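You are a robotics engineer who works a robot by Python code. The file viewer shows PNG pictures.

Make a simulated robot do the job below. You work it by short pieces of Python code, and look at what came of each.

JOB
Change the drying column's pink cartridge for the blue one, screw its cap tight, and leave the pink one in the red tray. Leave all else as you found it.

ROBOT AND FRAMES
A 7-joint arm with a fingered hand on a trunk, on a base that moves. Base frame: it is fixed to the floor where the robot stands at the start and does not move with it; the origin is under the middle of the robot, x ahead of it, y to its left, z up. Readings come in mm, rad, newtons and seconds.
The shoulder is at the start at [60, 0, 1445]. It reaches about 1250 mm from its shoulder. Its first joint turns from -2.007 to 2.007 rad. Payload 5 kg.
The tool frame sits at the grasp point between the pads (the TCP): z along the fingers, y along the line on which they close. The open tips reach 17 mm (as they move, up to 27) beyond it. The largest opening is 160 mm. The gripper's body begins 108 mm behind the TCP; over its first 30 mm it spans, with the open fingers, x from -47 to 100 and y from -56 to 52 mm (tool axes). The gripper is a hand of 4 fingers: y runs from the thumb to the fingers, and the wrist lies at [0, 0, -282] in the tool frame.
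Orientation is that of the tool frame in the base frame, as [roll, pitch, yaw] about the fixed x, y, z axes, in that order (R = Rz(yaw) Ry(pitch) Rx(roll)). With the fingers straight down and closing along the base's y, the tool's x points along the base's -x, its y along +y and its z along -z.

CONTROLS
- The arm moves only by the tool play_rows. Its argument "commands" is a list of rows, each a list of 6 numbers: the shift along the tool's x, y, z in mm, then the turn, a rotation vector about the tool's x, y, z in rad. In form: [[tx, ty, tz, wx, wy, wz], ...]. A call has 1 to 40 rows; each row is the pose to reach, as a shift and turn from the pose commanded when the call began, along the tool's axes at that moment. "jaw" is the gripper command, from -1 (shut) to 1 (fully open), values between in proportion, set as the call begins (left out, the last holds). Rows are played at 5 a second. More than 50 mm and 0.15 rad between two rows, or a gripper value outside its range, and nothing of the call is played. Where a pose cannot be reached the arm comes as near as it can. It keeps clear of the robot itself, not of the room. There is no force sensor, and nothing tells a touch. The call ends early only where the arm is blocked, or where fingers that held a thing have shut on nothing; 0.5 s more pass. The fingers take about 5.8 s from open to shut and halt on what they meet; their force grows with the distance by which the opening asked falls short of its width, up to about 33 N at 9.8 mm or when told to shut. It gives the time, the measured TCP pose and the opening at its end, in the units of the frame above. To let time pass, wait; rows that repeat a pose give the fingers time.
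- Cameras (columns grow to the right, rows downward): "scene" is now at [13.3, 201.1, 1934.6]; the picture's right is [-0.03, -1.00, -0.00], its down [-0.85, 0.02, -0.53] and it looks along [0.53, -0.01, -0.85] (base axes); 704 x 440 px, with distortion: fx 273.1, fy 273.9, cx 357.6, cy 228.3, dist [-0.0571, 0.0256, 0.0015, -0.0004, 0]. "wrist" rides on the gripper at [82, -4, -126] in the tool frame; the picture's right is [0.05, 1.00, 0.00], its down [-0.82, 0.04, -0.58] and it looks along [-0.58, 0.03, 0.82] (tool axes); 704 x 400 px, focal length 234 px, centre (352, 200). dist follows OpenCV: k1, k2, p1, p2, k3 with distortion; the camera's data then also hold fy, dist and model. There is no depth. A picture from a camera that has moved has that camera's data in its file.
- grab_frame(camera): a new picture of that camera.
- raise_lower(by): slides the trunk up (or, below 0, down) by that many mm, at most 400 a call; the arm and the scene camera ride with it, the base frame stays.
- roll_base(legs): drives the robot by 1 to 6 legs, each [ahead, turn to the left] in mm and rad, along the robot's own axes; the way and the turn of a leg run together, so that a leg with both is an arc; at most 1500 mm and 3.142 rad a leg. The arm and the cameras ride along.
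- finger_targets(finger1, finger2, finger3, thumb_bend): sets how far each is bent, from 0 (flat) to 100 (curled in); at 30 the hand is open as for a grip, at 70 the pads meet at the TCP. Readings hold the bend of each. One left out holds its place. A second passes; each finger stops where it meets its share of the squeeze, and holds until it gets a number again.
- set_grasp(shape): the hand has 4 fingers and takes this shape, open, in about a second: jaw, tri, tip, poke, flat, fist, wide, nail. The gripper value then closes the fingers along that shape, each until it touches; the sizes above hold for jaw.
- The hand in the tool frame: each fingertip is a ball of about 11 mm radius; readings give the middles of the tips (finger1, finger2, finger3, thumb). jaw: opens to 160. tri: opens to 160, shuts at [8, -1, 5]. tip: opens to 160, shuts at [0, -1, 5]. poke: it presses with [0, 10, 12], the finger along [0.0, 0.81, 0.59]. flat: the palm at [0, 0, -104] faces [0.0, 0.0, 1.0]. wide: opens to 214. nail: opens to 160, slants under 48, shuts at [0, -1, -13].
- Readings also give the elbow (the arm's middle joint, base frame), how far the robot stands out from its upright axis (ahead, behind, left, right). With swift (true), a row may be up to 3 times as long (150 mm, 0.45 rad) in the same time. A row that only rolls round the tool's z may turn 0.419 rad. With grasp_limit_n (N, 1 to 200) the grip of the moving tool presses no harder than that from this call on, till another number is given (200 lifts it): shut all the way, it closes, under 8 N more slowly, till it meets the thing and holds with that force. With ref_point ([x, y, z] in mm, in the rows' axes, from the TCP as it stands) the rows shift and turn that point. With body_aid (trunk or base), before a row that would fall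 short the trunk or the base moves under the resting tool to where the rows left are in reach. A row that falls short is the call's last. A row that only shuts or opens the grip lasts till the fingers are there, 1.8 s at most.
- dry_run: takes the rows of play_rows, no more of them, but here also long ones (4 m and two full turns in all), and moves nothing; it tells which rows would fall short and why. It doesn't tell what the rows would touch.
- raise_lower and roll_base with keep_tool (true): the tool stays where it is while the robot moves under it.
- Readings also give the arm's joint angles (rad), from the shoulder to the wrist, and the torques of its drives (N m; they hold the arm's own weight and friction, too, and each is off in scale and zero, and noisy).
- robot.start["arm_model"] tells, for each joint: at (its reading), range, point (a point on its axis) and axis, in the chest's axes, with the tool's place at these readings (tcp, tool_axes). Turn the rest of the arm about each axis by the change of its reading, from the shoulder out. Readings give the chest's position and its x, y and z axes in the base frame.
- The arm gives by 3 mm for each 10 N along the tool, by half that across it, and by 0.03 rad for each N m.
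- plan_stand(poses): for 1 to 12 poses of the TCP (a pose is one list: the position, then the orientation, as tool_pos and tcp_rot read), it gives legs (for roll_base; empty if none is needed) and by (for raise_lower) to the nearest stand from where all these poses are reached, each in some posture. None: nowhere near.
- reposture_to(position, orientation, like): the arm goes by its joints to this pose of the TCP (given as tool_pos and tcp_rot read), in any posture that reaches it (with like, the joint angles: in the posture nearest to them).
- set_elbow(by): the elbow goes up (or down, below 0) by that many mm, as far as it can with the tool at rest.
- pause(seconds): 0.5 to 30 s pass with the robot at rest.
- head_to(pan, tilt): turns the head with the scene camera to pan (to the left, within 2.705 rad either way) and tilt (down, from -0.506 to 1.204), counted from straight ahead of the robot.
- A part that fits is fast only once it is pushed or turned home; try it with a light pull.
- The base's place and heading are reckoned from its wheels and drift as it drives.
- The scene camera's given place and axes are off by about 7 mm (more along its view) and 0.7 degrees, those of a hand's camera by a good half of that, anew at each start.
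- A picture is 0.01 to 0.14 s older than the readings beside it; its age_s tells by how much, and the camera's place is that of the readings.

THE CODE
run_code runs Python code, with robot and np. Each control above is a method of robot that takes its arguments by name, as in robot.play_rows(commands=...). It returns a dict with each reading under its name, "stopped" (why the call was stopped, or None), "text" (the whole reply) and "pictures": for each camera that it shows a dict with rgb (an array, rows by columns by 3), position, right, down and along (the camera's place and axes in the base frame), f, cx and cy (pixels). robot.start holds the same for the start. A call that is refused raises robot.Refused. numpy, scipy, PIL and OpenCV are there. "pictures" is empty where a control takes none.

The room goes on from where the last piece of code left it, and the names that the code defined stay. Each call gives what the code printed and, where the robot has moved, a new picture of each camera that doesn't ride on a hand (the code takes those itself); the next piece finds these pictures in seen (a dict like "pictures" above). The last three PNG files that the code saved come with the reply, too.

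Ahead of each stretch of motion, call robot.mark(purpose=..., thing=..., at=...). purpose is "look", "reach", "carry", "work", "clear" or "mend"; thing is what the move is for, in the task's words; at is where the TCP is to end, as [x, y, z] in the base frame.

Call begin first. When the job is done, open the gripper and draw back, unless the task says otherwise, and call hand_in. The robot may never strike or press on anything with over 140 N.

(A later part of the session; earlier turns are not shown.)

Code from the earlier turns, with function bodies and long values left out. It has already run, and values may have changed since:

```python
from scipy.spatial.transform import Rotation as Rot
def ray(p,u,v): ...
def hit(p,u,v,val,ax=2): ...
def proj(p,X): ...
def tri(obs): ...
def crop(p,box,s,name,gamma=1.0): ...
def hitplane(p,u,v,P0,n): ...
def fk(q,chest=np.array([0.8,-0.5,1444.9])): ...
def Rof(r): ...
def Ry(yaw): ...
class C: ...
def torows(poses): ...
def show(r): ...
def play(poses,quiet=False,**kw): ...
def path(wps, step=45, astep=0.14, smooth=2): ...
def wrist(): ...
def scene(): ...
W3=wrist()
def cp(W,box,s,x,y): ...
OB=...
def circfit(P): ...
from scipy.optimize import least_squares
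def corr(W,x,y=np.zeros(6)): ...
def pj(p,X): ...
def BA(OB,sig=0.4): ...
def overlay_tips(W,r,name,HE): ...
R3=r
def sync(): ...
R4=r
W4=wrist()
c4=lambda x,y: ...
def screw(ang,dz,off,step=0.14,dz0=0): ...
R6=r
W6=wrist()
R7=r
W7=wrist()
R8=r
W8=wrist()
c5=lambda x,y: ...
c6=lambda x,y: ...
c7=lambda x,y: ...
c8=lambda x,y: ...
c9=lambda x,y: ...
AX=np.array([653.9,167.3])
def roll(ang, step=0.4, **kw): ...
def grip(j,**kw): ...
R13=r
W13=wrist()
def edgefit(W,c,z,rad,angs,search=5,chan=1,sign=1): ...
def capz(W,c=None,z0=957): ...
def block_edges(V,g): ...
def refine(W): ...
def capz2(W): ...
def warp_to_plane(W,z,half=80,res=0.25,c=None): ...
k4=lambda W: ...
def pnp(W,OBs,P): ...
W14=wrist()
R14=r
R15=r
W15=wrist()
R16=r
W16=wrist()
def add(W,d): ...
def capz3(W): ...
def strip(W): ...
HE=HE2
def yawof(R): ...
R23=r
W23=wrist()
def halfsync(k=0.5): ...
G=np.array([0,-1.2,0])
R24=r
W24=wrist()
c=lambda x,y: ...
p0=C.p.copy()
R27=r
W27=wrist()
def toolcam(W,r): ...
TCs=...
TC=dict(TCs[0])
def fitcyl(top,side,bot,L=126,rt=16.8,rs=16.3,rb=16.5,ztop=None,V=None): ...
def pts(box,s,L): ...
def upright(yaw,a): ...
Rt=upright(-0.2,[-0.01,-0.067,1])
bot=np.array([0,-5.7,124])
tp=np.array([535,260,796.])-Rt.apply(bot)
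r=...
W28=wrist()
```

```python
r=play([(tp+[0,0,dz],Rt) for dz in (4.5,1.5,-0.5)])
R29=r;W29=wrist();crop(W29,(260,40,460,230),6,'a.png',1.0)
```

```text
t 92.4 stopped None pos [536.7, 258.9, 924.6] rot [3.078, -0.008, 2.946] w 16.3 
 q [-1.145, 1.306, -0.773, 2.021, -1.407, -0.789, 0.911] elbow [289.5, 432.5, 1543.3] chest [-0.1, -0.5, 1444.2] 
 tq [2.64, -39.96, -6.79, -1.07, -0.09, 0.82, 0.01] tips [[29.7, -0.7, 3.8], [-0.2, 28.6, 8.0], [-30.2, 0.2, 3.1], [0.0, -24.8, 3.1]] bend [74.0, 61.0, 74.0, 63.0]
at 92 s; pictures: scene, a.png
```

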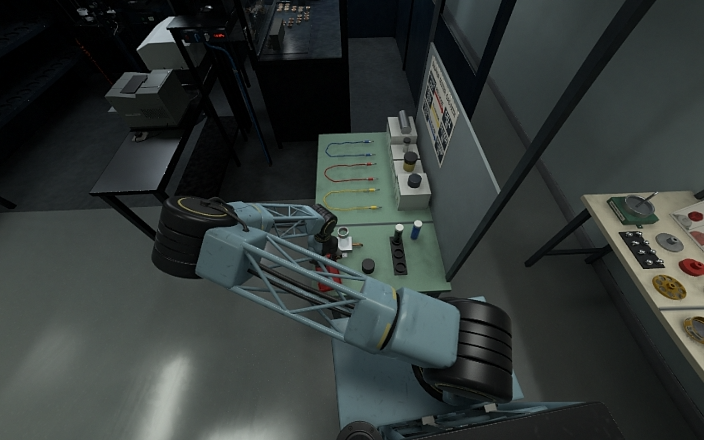

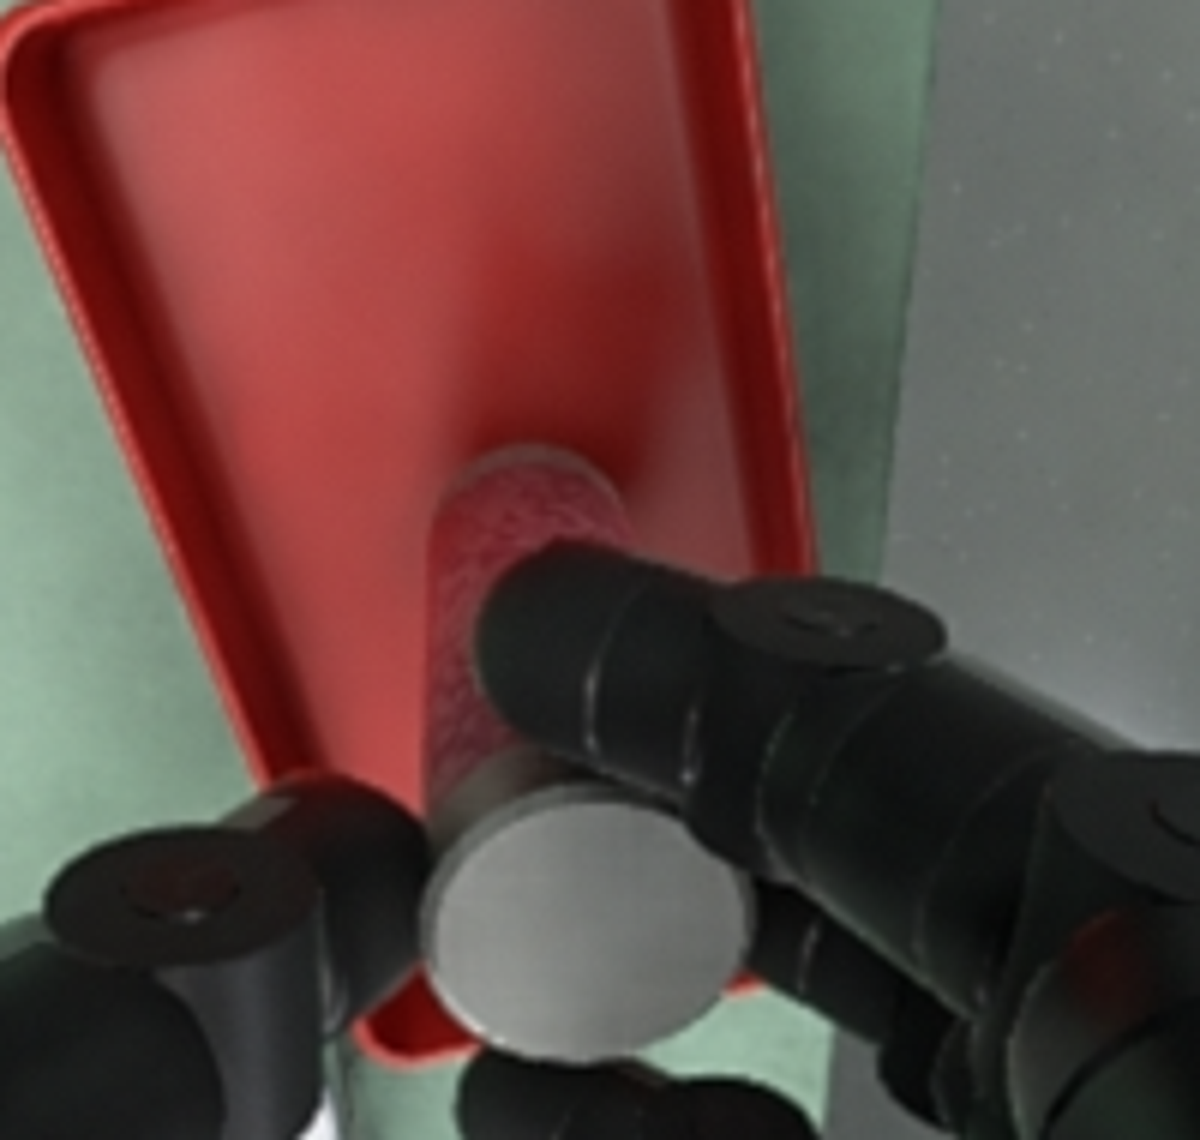

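```python
robot.mark(purpose='clear',thing="pink cartridge",at=[536,258,924])
r=play([(tp+[0.3,0.5,3.7],Rt)],quiet=True)
r=grip(-0.25)
R30=r;W30=wrist();crop(W30,(260,40,460,230),6,'a.png',1.0)
```

```text
t 94.7 stopped None pos [536.0, 258.8, 924.0] rot [3.078, -0.008, 2.946] w 63.7 
 q [-1.145, 1.302, -0.773, 2.023, -1.408, -0.789, 0.913] elbow [289.9, 431.8, 1546.2] chest [0.3, -0.4, 1444.0] 
 tq [1.36, -42.06, -7.6, -0.99, -0.31, 0.77, 0.08] tips [[30.3, 39.6, 6.8], [-0.6, 44.8, 5.5], [-30.0, 40.0, 5.7], [-0.2, -44.8, 3.7]] bend [55.0, 53.0, 55.0, 54.0]
at 95 s; pictures: scene, a.png
```

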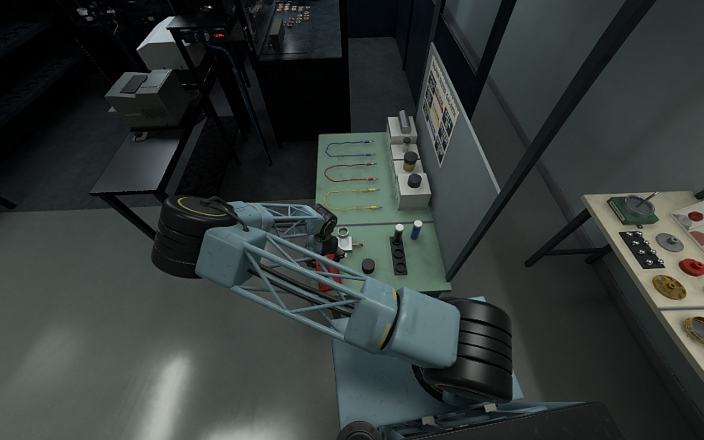

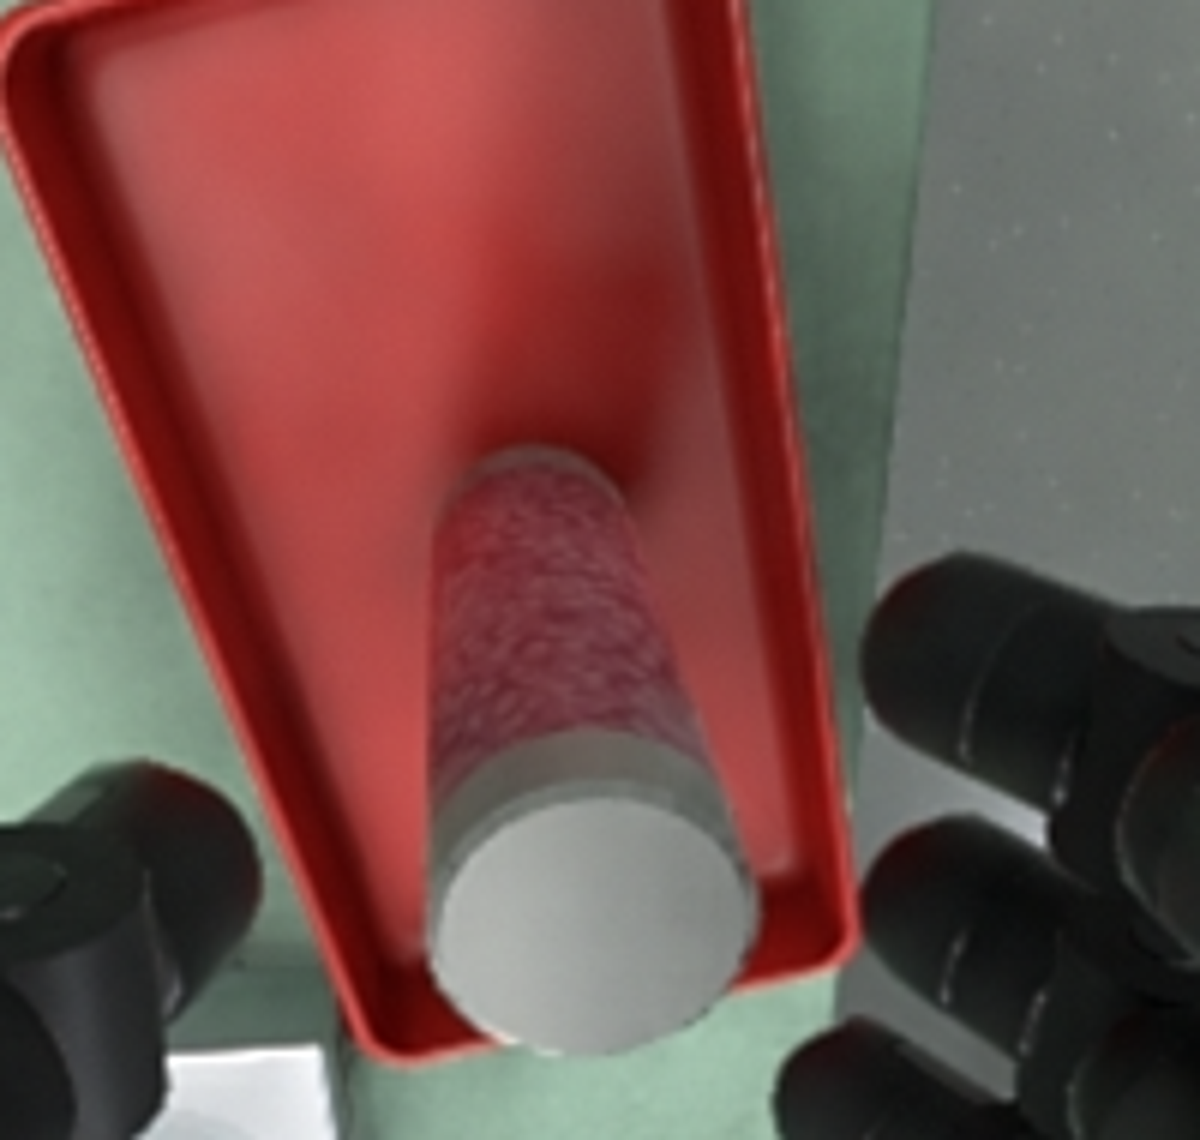

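```python
robot.mark(purpose='reach',thing="blue cartridge",at=[649,-171,972])
r=play(path([([536,258,985],Rt),([625,-80,995],Ry(-1.45)),([650,-171,972],Ry(-1.67))],step=42),jaw=-0.3)
R31=r;W31=wrist();crop(W31,(290,70,420,210),8,'a.png',1.3);crop(W31,(0,0,704,400),2,'c.png',0.8)
```

```text
t 98.0 stopped None pos [651.7, -169.2, 971.5] rot [-3.141, 0.003, 1.469] w 56.3 
 q [-0.466, 1.388, -0.998, 1.855, -1.606, -0.974, 1.918] elbow [519.6, 190.7, 1512.8] chest [-0.7, 0.9, 1444.3] 
 tq [2.3, -44.45, -11.94, -0.83, -0.17, 0.81, 0.1] tips [[30.6, 37.1, 7.2], [-0.4, 38.5, 7.0], [-30.0, 38.7, 5.8], [0.2, -41.5, 3.5]] bend [56.0, 56.0, 56.0, 56.0]
at 98 s; pictures: scene, a.png, c.png
```

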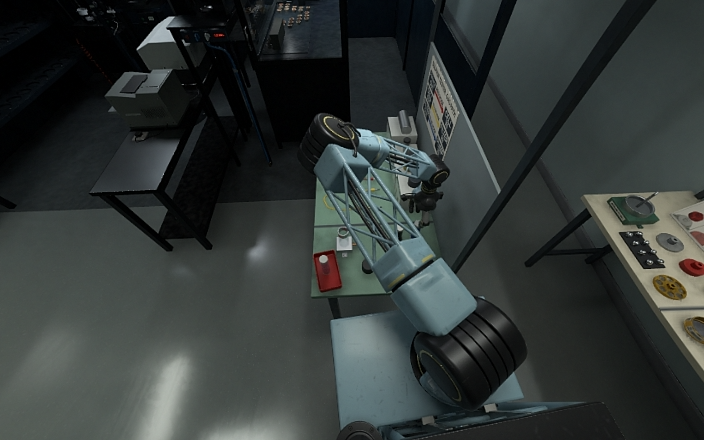

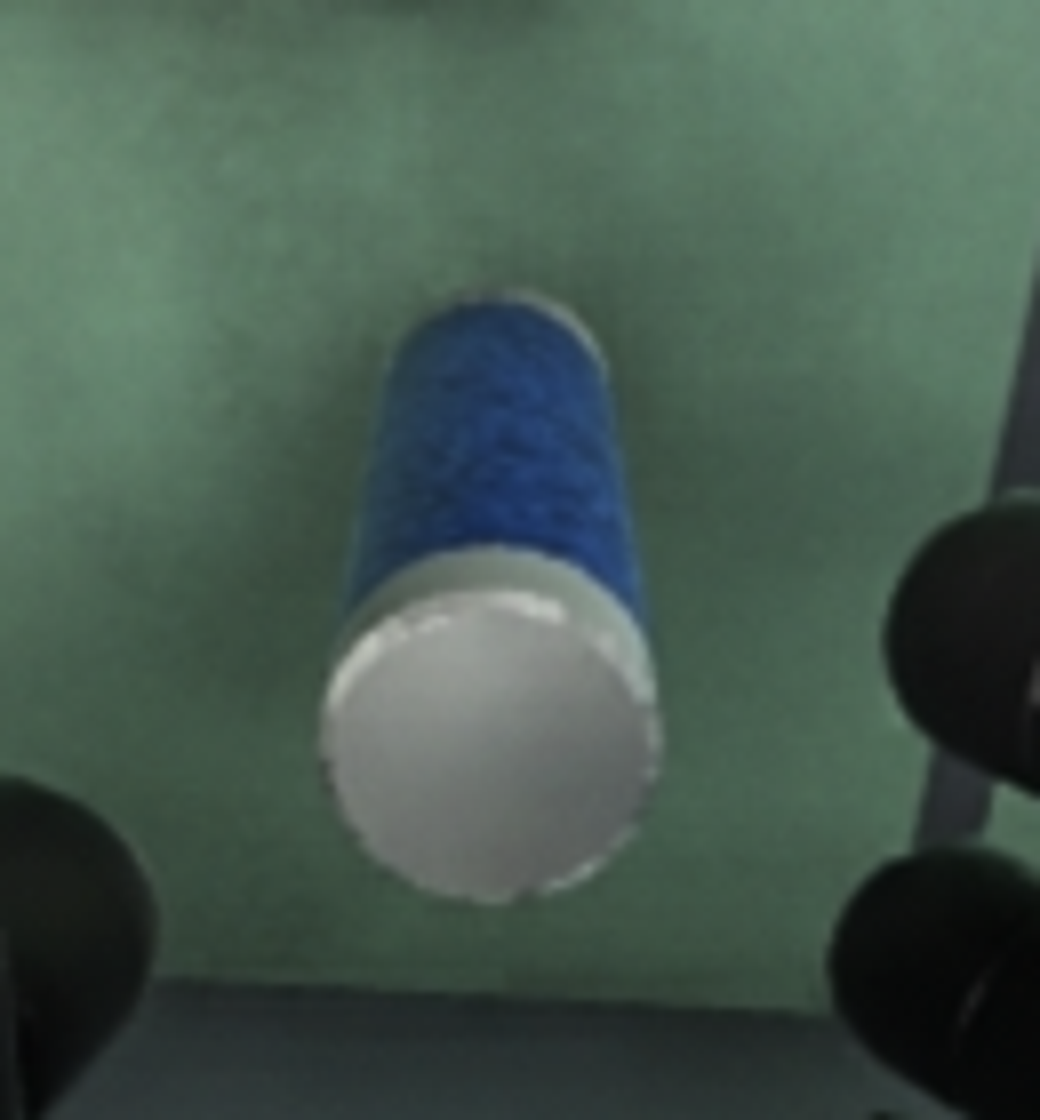

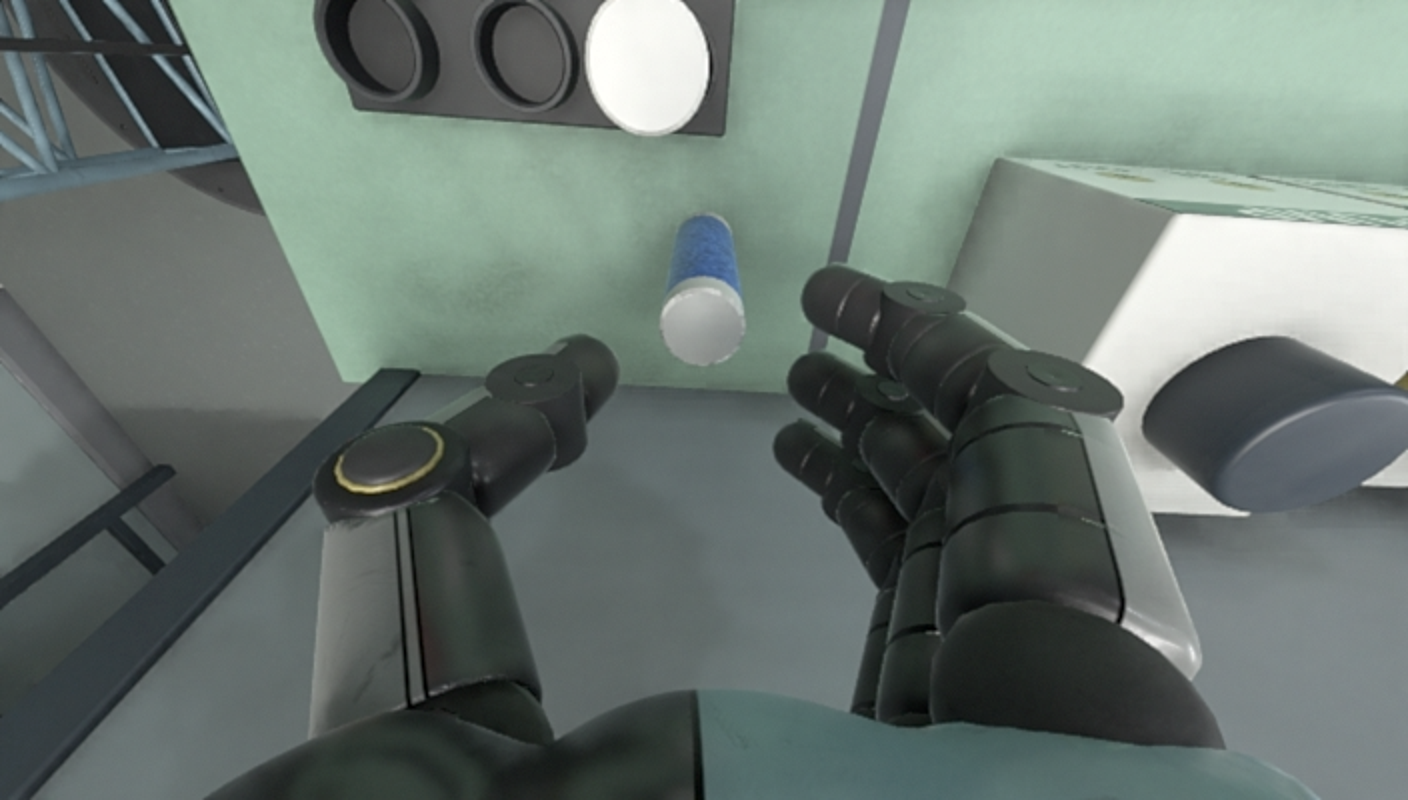

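```python
V=corr(W31,HE)
tb=pts((290,70),8,[(490,592),(370,636),(320,745),(365,855),(490,906),(610,860),(663,745),(615,645)])
bb=pts((290,70),8,[(500,285),(440,303),(560,301),(603,350),(398,350)])
for z in (917,920,923): print(z,circfit([hit(V,u,v,z) for u,v in tb]))
for z in (794,798):
    P=np.array([hit(V,u,v,z)[:2] for u,v in bb]);print(z,least_squares(lambda c:np.linalg.norm(P-c,axis=1)-17,[649,-171]).x)
print(tri([(V,290+491/8,70+750/8)]+[(corr(o[0],HE),o[1],o[2]) for o in OB['blue']]))
```

```text
917 (array([ 650.344, -174.699]), np.float64(18.260512500635834), np.float64(0.14075155330205075))
920 (array([ 650.426, -173.192]), np.float64(17.956082229979025), np.float64(0.13840501272902253))
923 (array([ 650.508, -171.686]), np.float64(17.65165195932329), np.float64(0.1360584721560347))
794 [ 651.508 -172.71 ]
798 [ 651.547 -171.824]
(array([ 649.786, -173.158,  917.043]), [0.9, 1.1, 0.2])
at 98 s; pictures: none, as the robot has not moved
```

```python
halfsync(0.6)
tgt=np.array([650.5,-172.8,918.5])-C.R.apply(G);print(tgt)
robot.mark(purpose='reach',thing="blue cartridge",at=[float(v) for v in tgt])
r=play(path([(tgt+[0,0,15],C.R)],step=20)+[(tgt+[0,0,5],C.R),(tgt,C.R)],jaw=-0.38)
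R32=r;W32=wrist();crop(W32,(260,70,460,260),6,'a.png',1.0)
```

```text
[ 651.694 -172.919  918.5  ]
t 99.3 stopped None pos [651.1, -173.5, 918.2] rot [-3.141, 0.003, 1.47] w 49.3 
 q [-0.433, 1.454, -0.939, 1.806, -1.546, -0.93, 1.899] elbow [528.9, 175.6, 1477.0] chest [-0.8, 0.8, 1444.4] 
 tq [0.97, -43.95, -11.93, -0.45, -0.49, 0.93, 0.09] tips [[29.4, 35.1, 6.2], [0.5, 35.3, 5.9], [-29.7, 34.4, 6.0], [-0.1, -37.1, 4.1]] bend [58.0, 58.0, 58.0, 58.0]
at 99 s; pictures: scene, a.png
```

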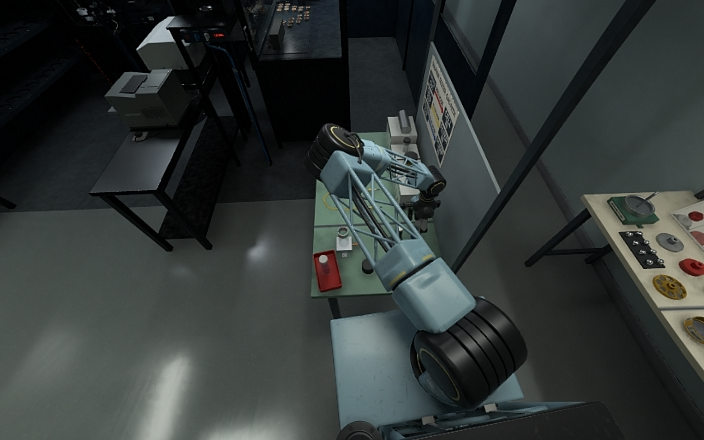

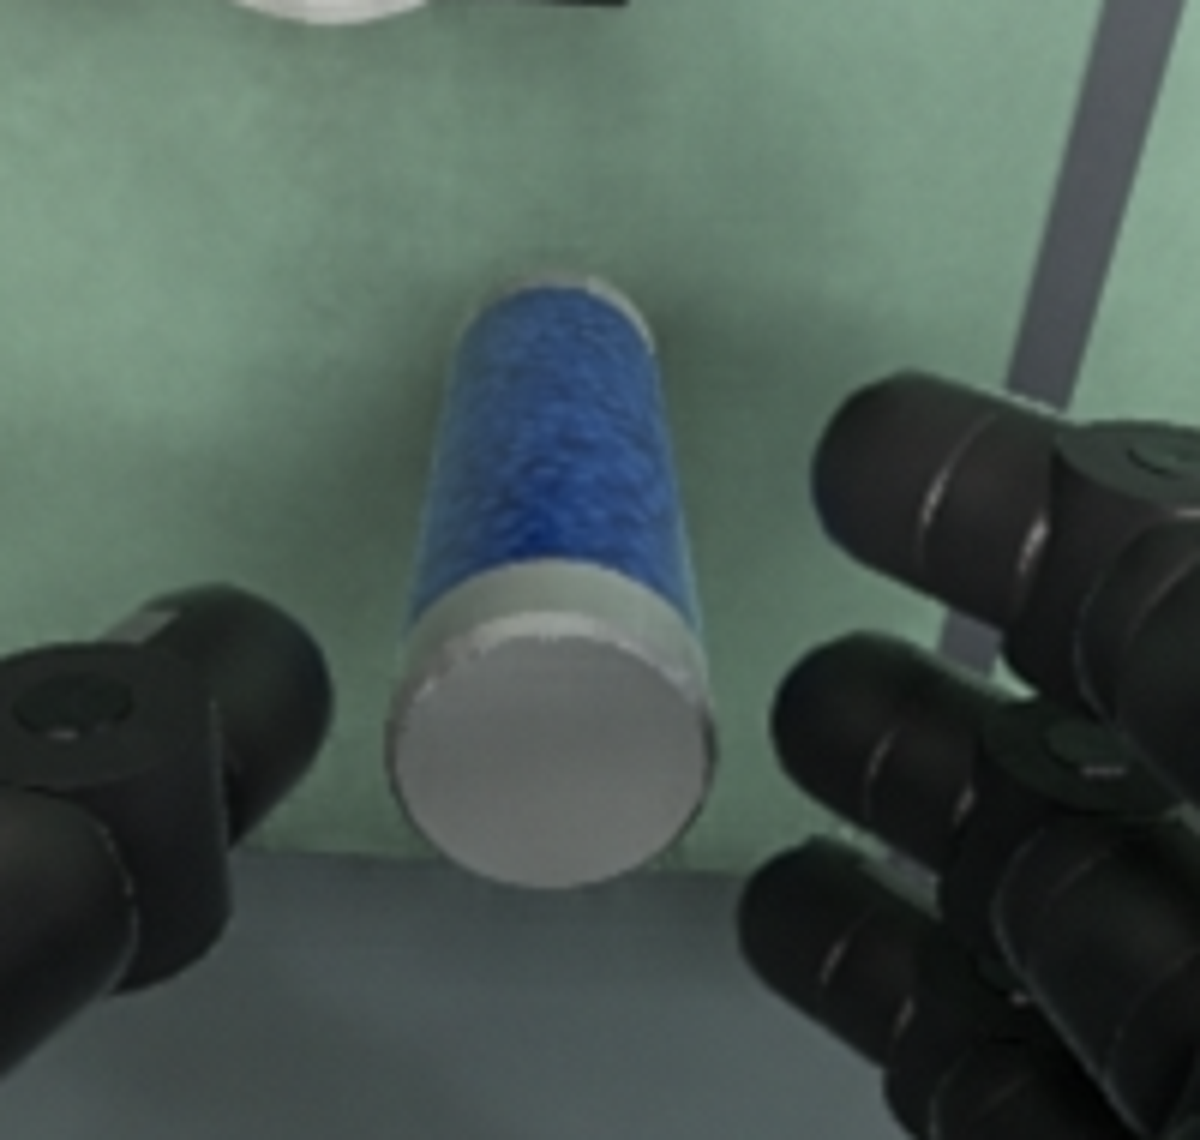

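```python
r=grip(-1,grasp_limit_n=15)
if r['fingertips'][0][1]>12: r=grip(-1)
R33=r;W33=wrist();crop(W33,(260,70,460,260),6,'a.png',1.0)
if 22<r['fingertips'][1][1]<34:
    robot.mark(purpose='carry',thing="blue cartridge",at=[654,167,1072])
    p0=C.p.copy()
    r=play([(p0+[0,0,dz],C.R) for dz in (4,12,28,55,90,125,155)])
    R34=r;W34=wrist();crop(W34,(260,70,460,260),6,'b.png',1.0)
```

```text
t 102.2 stopped None pos [651.1, -173.4, 918.2] rot [3.141, 0.003, 1.47] w 17.1 
 q [-0.433, 1.454, -0.939, 1.808, -1.545, -0.929, 1.897] elbow [528.9, 175.6, 1477.0] chest [-0.8, 0.7, 1444.4] 
 tq [1.23, -45.07, -11.19, -0.91, -0.46, 0.95, 0.19] tips [[30.6, -1.6, 3.4], [-0.1, 29.7, 7.0], [-29.6, 4.0, 3.2], [0.1, -22.8, 3.3]] bend [74.0, 60.0, 73.0, 64.0]
t 104.1 stopped None pos [651.0, -173.1, 1074.5] rot [3.141, 0.003, 1.47] w 16.5 
 q [-0.517, 1.26, -1.117, 1.92, -1.74, -1.049, 1.955] elbow [497.5, 204.5, 1579.3] chest [-0.7, -0.4, 1444.1] 
 tq [1.96, -42.34, -12.23, -2.31, -0.63, 0.75, 0.04] tips [[30.6, -1.6, 3.4], [-0.1, 29.7, 7.0], [-30.2, 2.7, 3.6], [0.1, -22.8, 3.3]] bend [74.0, 60.0, 73.0, 64.0]
at 104 s; pictures: scene, a.png, b.png
```

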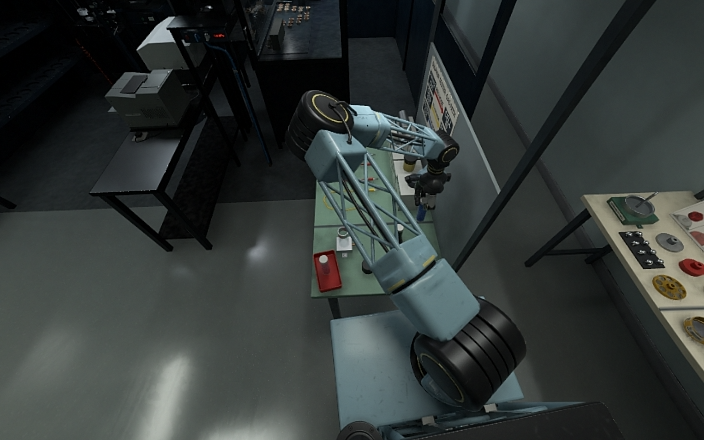

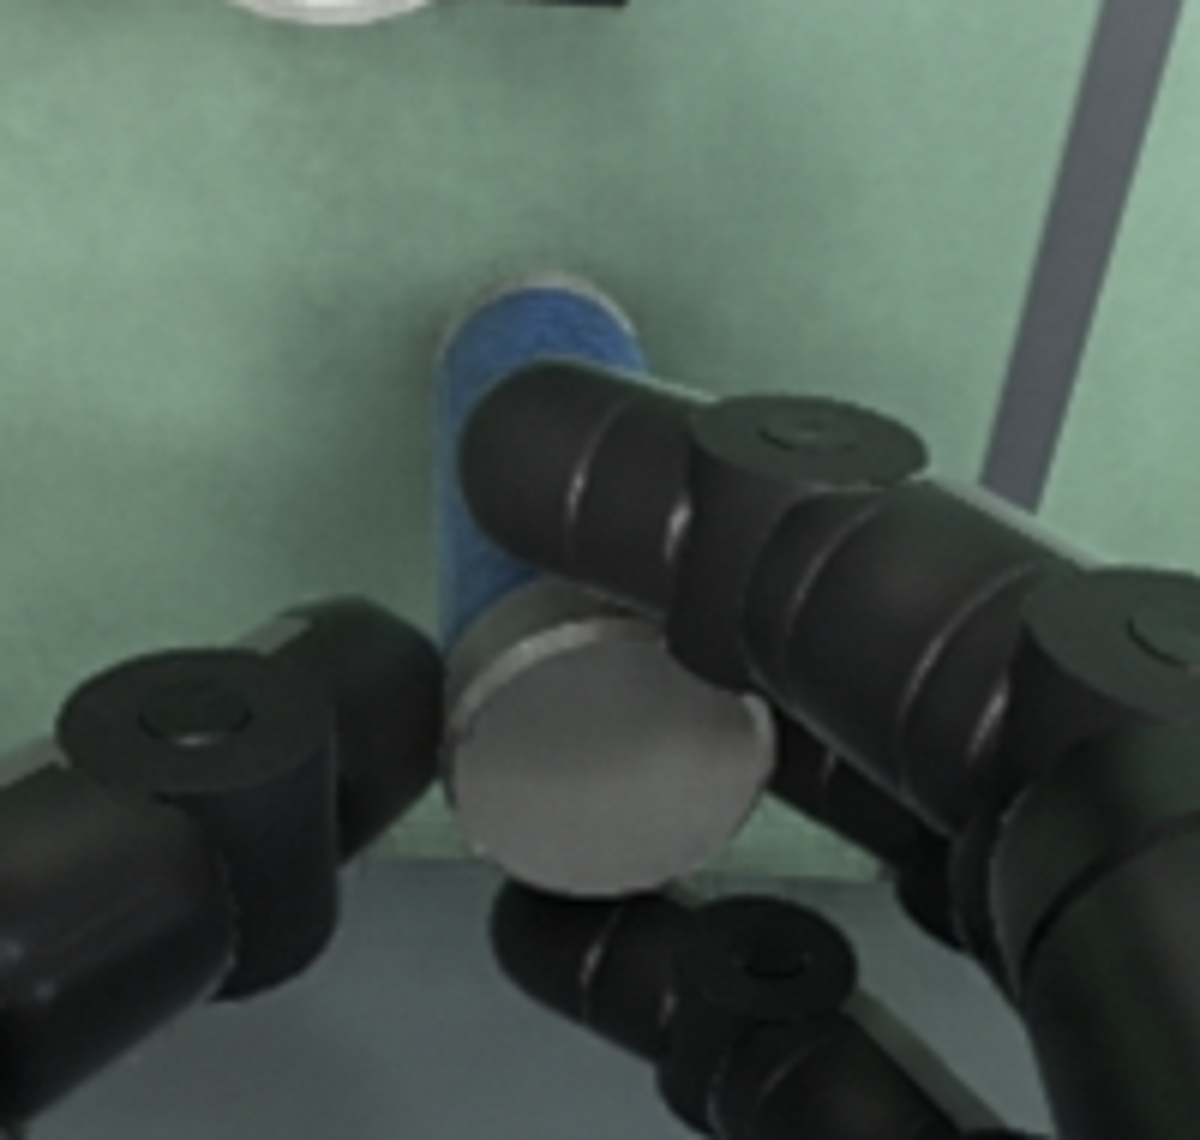

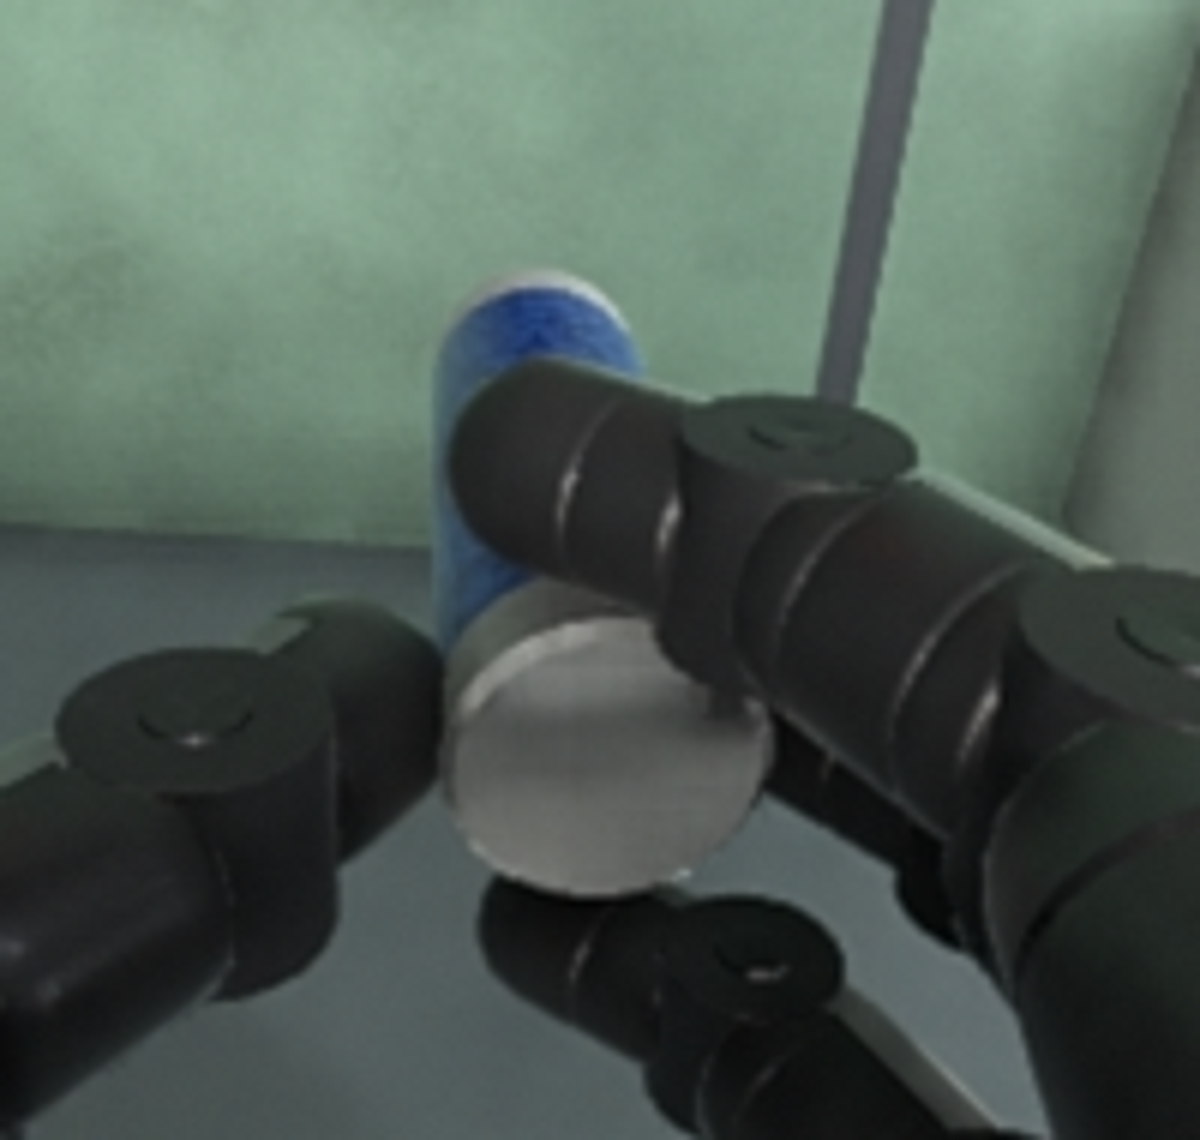

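```python
B=((260,70),6)
kw=dict(L=124,rt=17.6,rs=17.6,rb=17.4)
print('upright ref; true axis in tool',Rof(R32).inv().apply([0,0,-1]),'true top',Rof(R32).inv().apply(np.array([650.5,-172.8,920])-R32['tool_pos']))
t0,a0=fitcyl(pts(*B,[(550,609),(440,652),(386,755),(430,850),(550,890),(670,848),(719,750),(665,655)]),pts(*B,[(447,380),(425,510),(405,630),(662,380),(685,510),(703,630)]),pts(*B,[(557,269),(500,286),(615,288),(648,330)]),ztop=-1.5,**kw)
t1,a1=fitcyl(pts(*B,[(610,615),(500,652),(441,760),(485,856),(600,897),(720,855),(776,750)]),pts(*B,[(434,390),(433,500),(435,620),(642,360)]),pts(*B,[(540,268),(485,283),(448,330),(595,283),(630,325)]),ztop=-2,**kw)
print('pink standing in tray; true axis',Rof(R30).inv().apply([0,0,-1]))
B2=((260,40),6)
fitcyl(pts(*B2,[(600,778),(490,815),(424,930),(470,1020),(580,1056),(700,1015),(762,910),(720,822)]),pts(*B2,[(432,540),(428,660),(426,800),(640,540),(680,660),(722,780)]),pts(*B2,[(533,445),(480,459),(445,495),(590,463),(620,495)]),ztop=-2,**kw)
```

```text
upright ref; true axis in tool [0.003 0.001 1.   ] true top [ 0.631 -0.668 -1.802]
top [ 1.311 -0.469 -2.665] axis [-0.001  0.007  1.   ] bottom [  1.149   0.449 121.331] res [ 0.5 -0.3 -0.1  0.4  0.  -0.1  0.  -0.4 -0.2 -0.1 -0.1  0.1  0.8  0.4
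  0.1  0.5  0.6  0.3 -0.6]
top [ 1.811  5.344 -3.699] axis [-0.003 -0.066  0.998] bottom [  1.427  -2.864 120.029] res [ 0.2  0.3 -0.2 -0.2  0.4  0.5  0.3 -0.2 -0.1 -0.4  0.3  0.4  0.6  0.7
  0.4  0.1 -0.8]
pink standing in tray; true axis [-0.008 -0.064  0.998]
top [ 3.059  3.774 -2.17 ] axis [-0.012 -0.061  0.998] bottom [  1.53   -3.783 121.59 ] res [-0.1 -0.3  0.1  0.1 -0.2 -0.4  0.3 -0.1 -0.3 -0.   0.1 -0.2  0.2  0.2
  0.4  0.2  0.5  0.2  0.1 -0.1]
at 104 s; pictures: none, as the robot has not moved
```

```python
Rb=upright(-0.3,[0.001,-0.070,0.998]);botb=np.array([0.7,-3.5,121])
def tcp_for(zb,xy=None): return np.r_[AX if xy is None else xy,zb]-Rb.apply(botb)
tp=tcp_for(941);print(tp)
robot.mark(purpose='carry',thing="blue cartridge",at=[float(v) for v in tcp_for(827)])
r=play(path([([652,-80,1085],Ry(-1.3)),(tp+[0,-12,20],Rb)],step=38)+[(tp+[0,0,10],Rb),(tp,Rb)])
R35=r;W35=wrist();crop(W35,(300,50,410,160),10,'a.png',1.2)
```

```text
[ 652.983  162.376 1061.949]
t 107.0 stopped None pos [650.2, 162.3, 1062.8] rot [3.074, -0.002, 2.841] w 14.1 
 q [-0.958, 1.133, -0.949, 1.948, -1.761, -0.904, 1.073] elbow [356.3, 357.4, 1629.7] chest [-1.0, -0.2, 1443.8] 
 tq [2.41, -43.07, -9.93, -4.0, -0.38, 0.94, 0.19] tips [[29.6, -3.5, 3.1], [-0.1, 29.7, 7.0], [-30.1, 0.7, 3.1], [0.2, -23.6, 3.8]] bend [75.0, 60.0, 74.0, 64.0]
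at 107 s; pictures: scene, a.png
```

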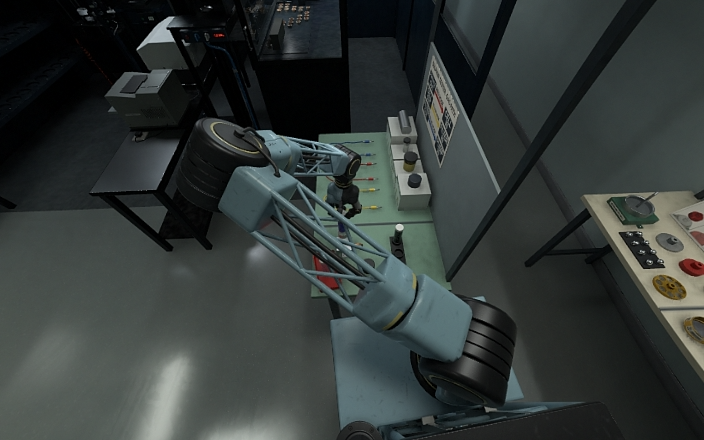

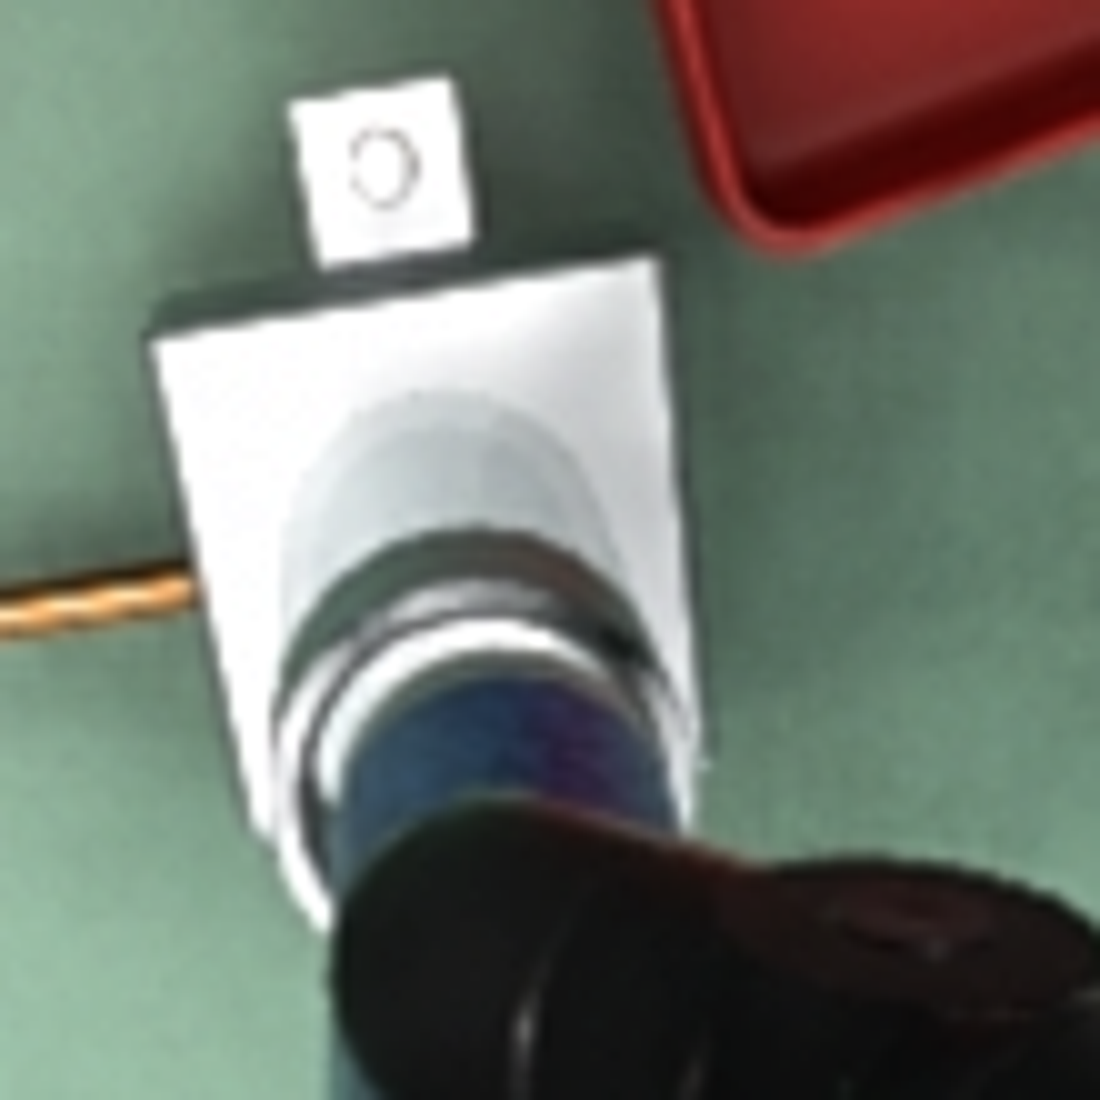

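```python
V=corr(W35,HE);B3=((300,50),10)
def cfix(V,P,z,rad):
    Q=np.array([hit(V,u,v,z)[:2] for u,v in P]);s=least_squares(lambda c:np.linalg.norm(Q-c,axis=1)-rad,AX);return s.x,np.round(s.fun,1)
rim=pts(*B3,[(480,578),(370,612),(290,695),(270,790),(290,885),(325,935),(590,607),(668,680),(698,780)])
foot=pts(*B3,[(500,648),(420,668),(360,725),(590,668),(645,722)])
print('rim',circfit([hit(V,u,v,932) for u,v in rim]),cfix(V,rim,932,23.8))
print('foot',cfix(V,foot,942,17.7),'kin',np.array(r['tool_pos'])+Rof(r).apply(botb))
crop(W35,(260,70,460,260),6,'b.png',1.0)
```

```text
rim (array([653.087, 166.805]), np.float64(23.608867820133874), np.float64(0.13117578840295926)) (array([653.283, 166.851]), array([-0. , -0. ,  0.3, -0.2, -0.2, -0.3, -0.3, -0.1, -0.2]))
foot (array([651.793, 168.57 ]), array([-0.2,  0. ,  0.1,  0.1,  0.1])) kin [650.686 167.049 941.842]
at 107 s; pictures: b.png
```

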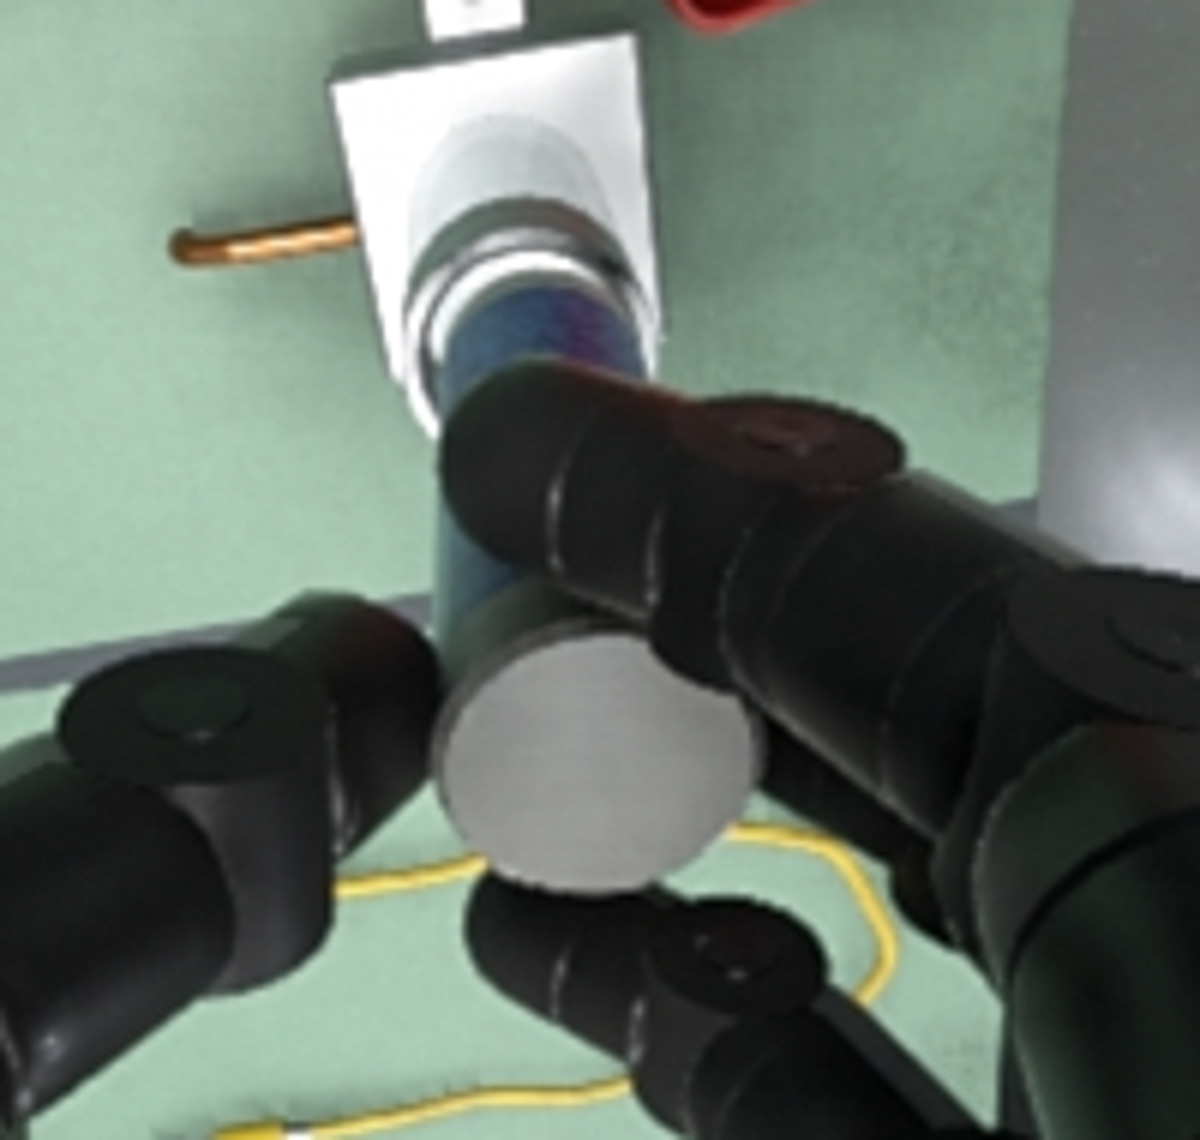

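```python
footc=C.p+C.R.apply(botb)+[1.7,-1.9,0]
Rb=upright(-0.3,[0.001,-0.058,0.998])
def at_foot(z): return (np.r_[footc[:2],z]-Rb.apply(botb),Rb)
r=play([at_foot(938),at_foot(934.5)])
R36=r;W36=wrist();crop(W36,(300,50,410,160),10,'a.png',1.2);print(np.array(r['tool_pos'])+Rof(r).apply(botb))
```

```text
t 107.8 stopped None pos [653.9, 162.3, 1056.2] rot [3.083, -0.003, 2.84] w 14.1 
 q [-0.955, 1.147, -0.946, 1.936, -1.761, -0.899, 1.082] elbow [359.3, 363.0, 1627.1] chest [-0.9, -0.3, 1443.7] 
 tq [1.64, -43.57, -9.6, -4.76, -0.1, 0.73, 0.1] tips [[29.4, -3.5, 3.7], [-0.1, 29.7, 7.0], [-30.1, 0.7, 3.1], [0.2, -23.6, 3.8]] bend [75.0, 60.0, 74.0, 64.0]
[653.952 166.045 935.205]
at 108 s; pictures: scene, a.png
```

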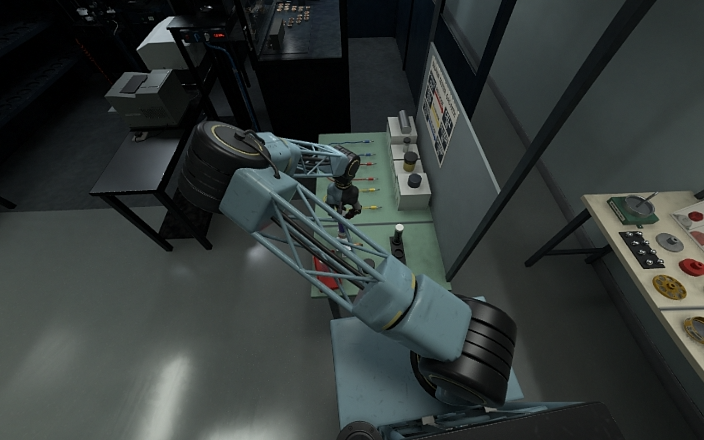

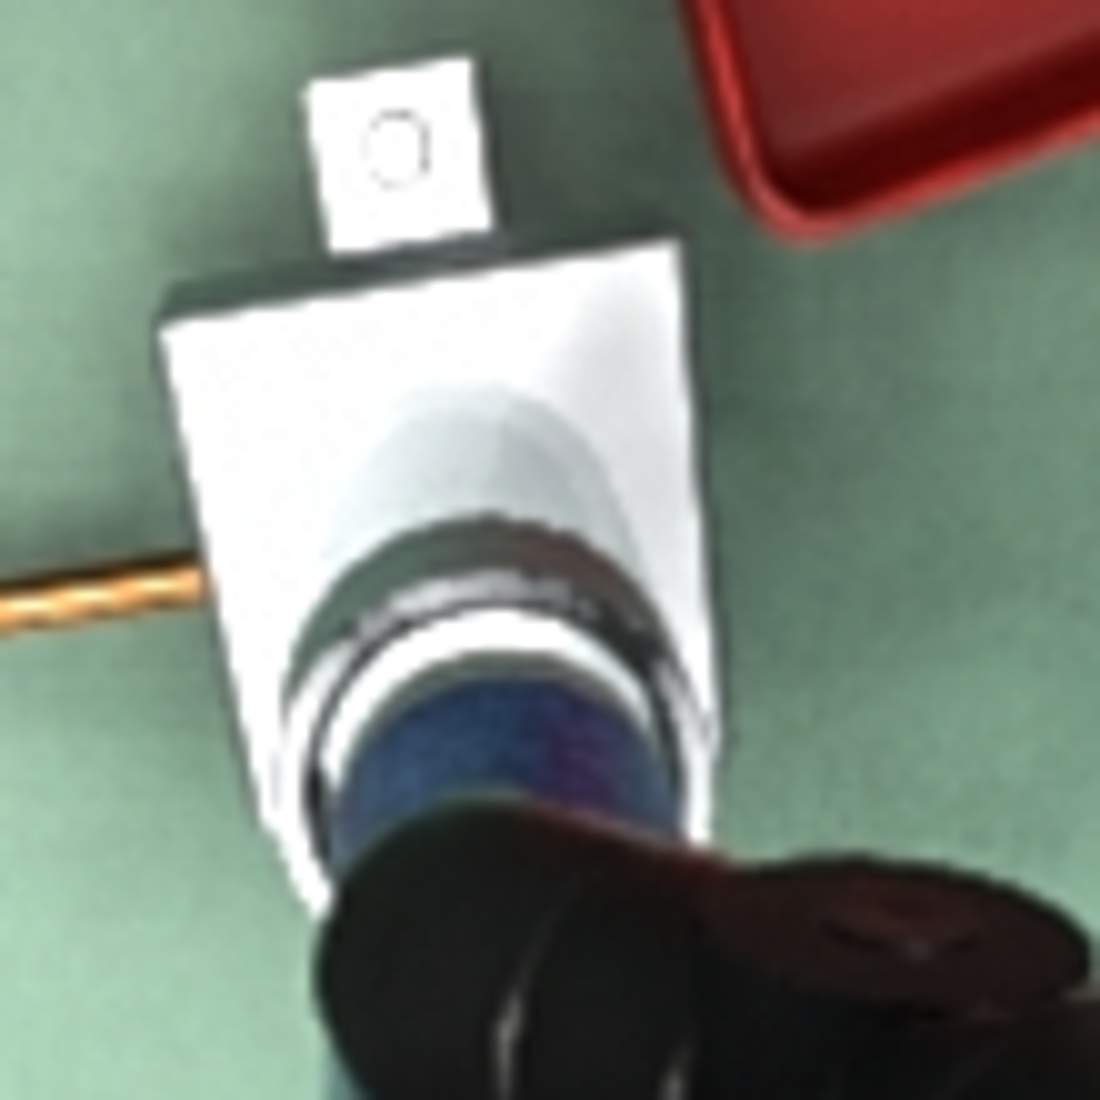

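```python
V=corr(W36,HE)
rim=pts(*B3,[(490,568),(375,603),(298,690),(277,790),(295,885),(600,598),(683,680),(714,780),(708,845)])
foot=pts(*B3,[(502,649),(420,669),(358,728),(592,669),(648,724)])
rc=cfix(V,rim,932,23.7);fc=cfix(V,foot,935.3,17.7);print(rc,fc)
d=np.clip(rc[0]-fc[0],-1.5,1.5);footc[:2]+=d
r=play([at_foot(z) for z in (933,930,925,918)])
R37=r;W37=wrist();crop(W37,(260,70,460,260),6,'a.png',1.0);print(np.array(r['tool_pos'])+Rof(r).apply(botb))
```

```text
(array([653.946, 168.128]), array([ 0.2,  0.3,  0.1, -0.3,  0.1, -0.2, -0.3,  0. ,  0.3])) (array([654.762, 168.692]), array([-0.3,  0. ,  0.2,  0.1,  0.2]))
t 108.9 stopped None pos [652.7, 162.6, 1038.9] rot [3.083, -0.003, 2.84] w 14.1 
 q [-0.942, 1.168, -0.923, 1.927, -1.737, -0.885, 1.068] elbow [364.4, 358.1, 1614.8] chest [-0.8, -0.1, 1443.8] 
 tq [1.42, -43.29, -10.06, -3.6, -0.51, 0.78, 0.07] tips [[29.4, -3.5, 3.7], [-0.1, 29.7, 7.0], [-30.1, 0.7, 3.1], [0.2, -23.6, 3.8]] bend [75.0, 60.0, 74.0, 64.0]
[652.752 166.345 917.905]
at 109 s; pictures: scene, a.png
```

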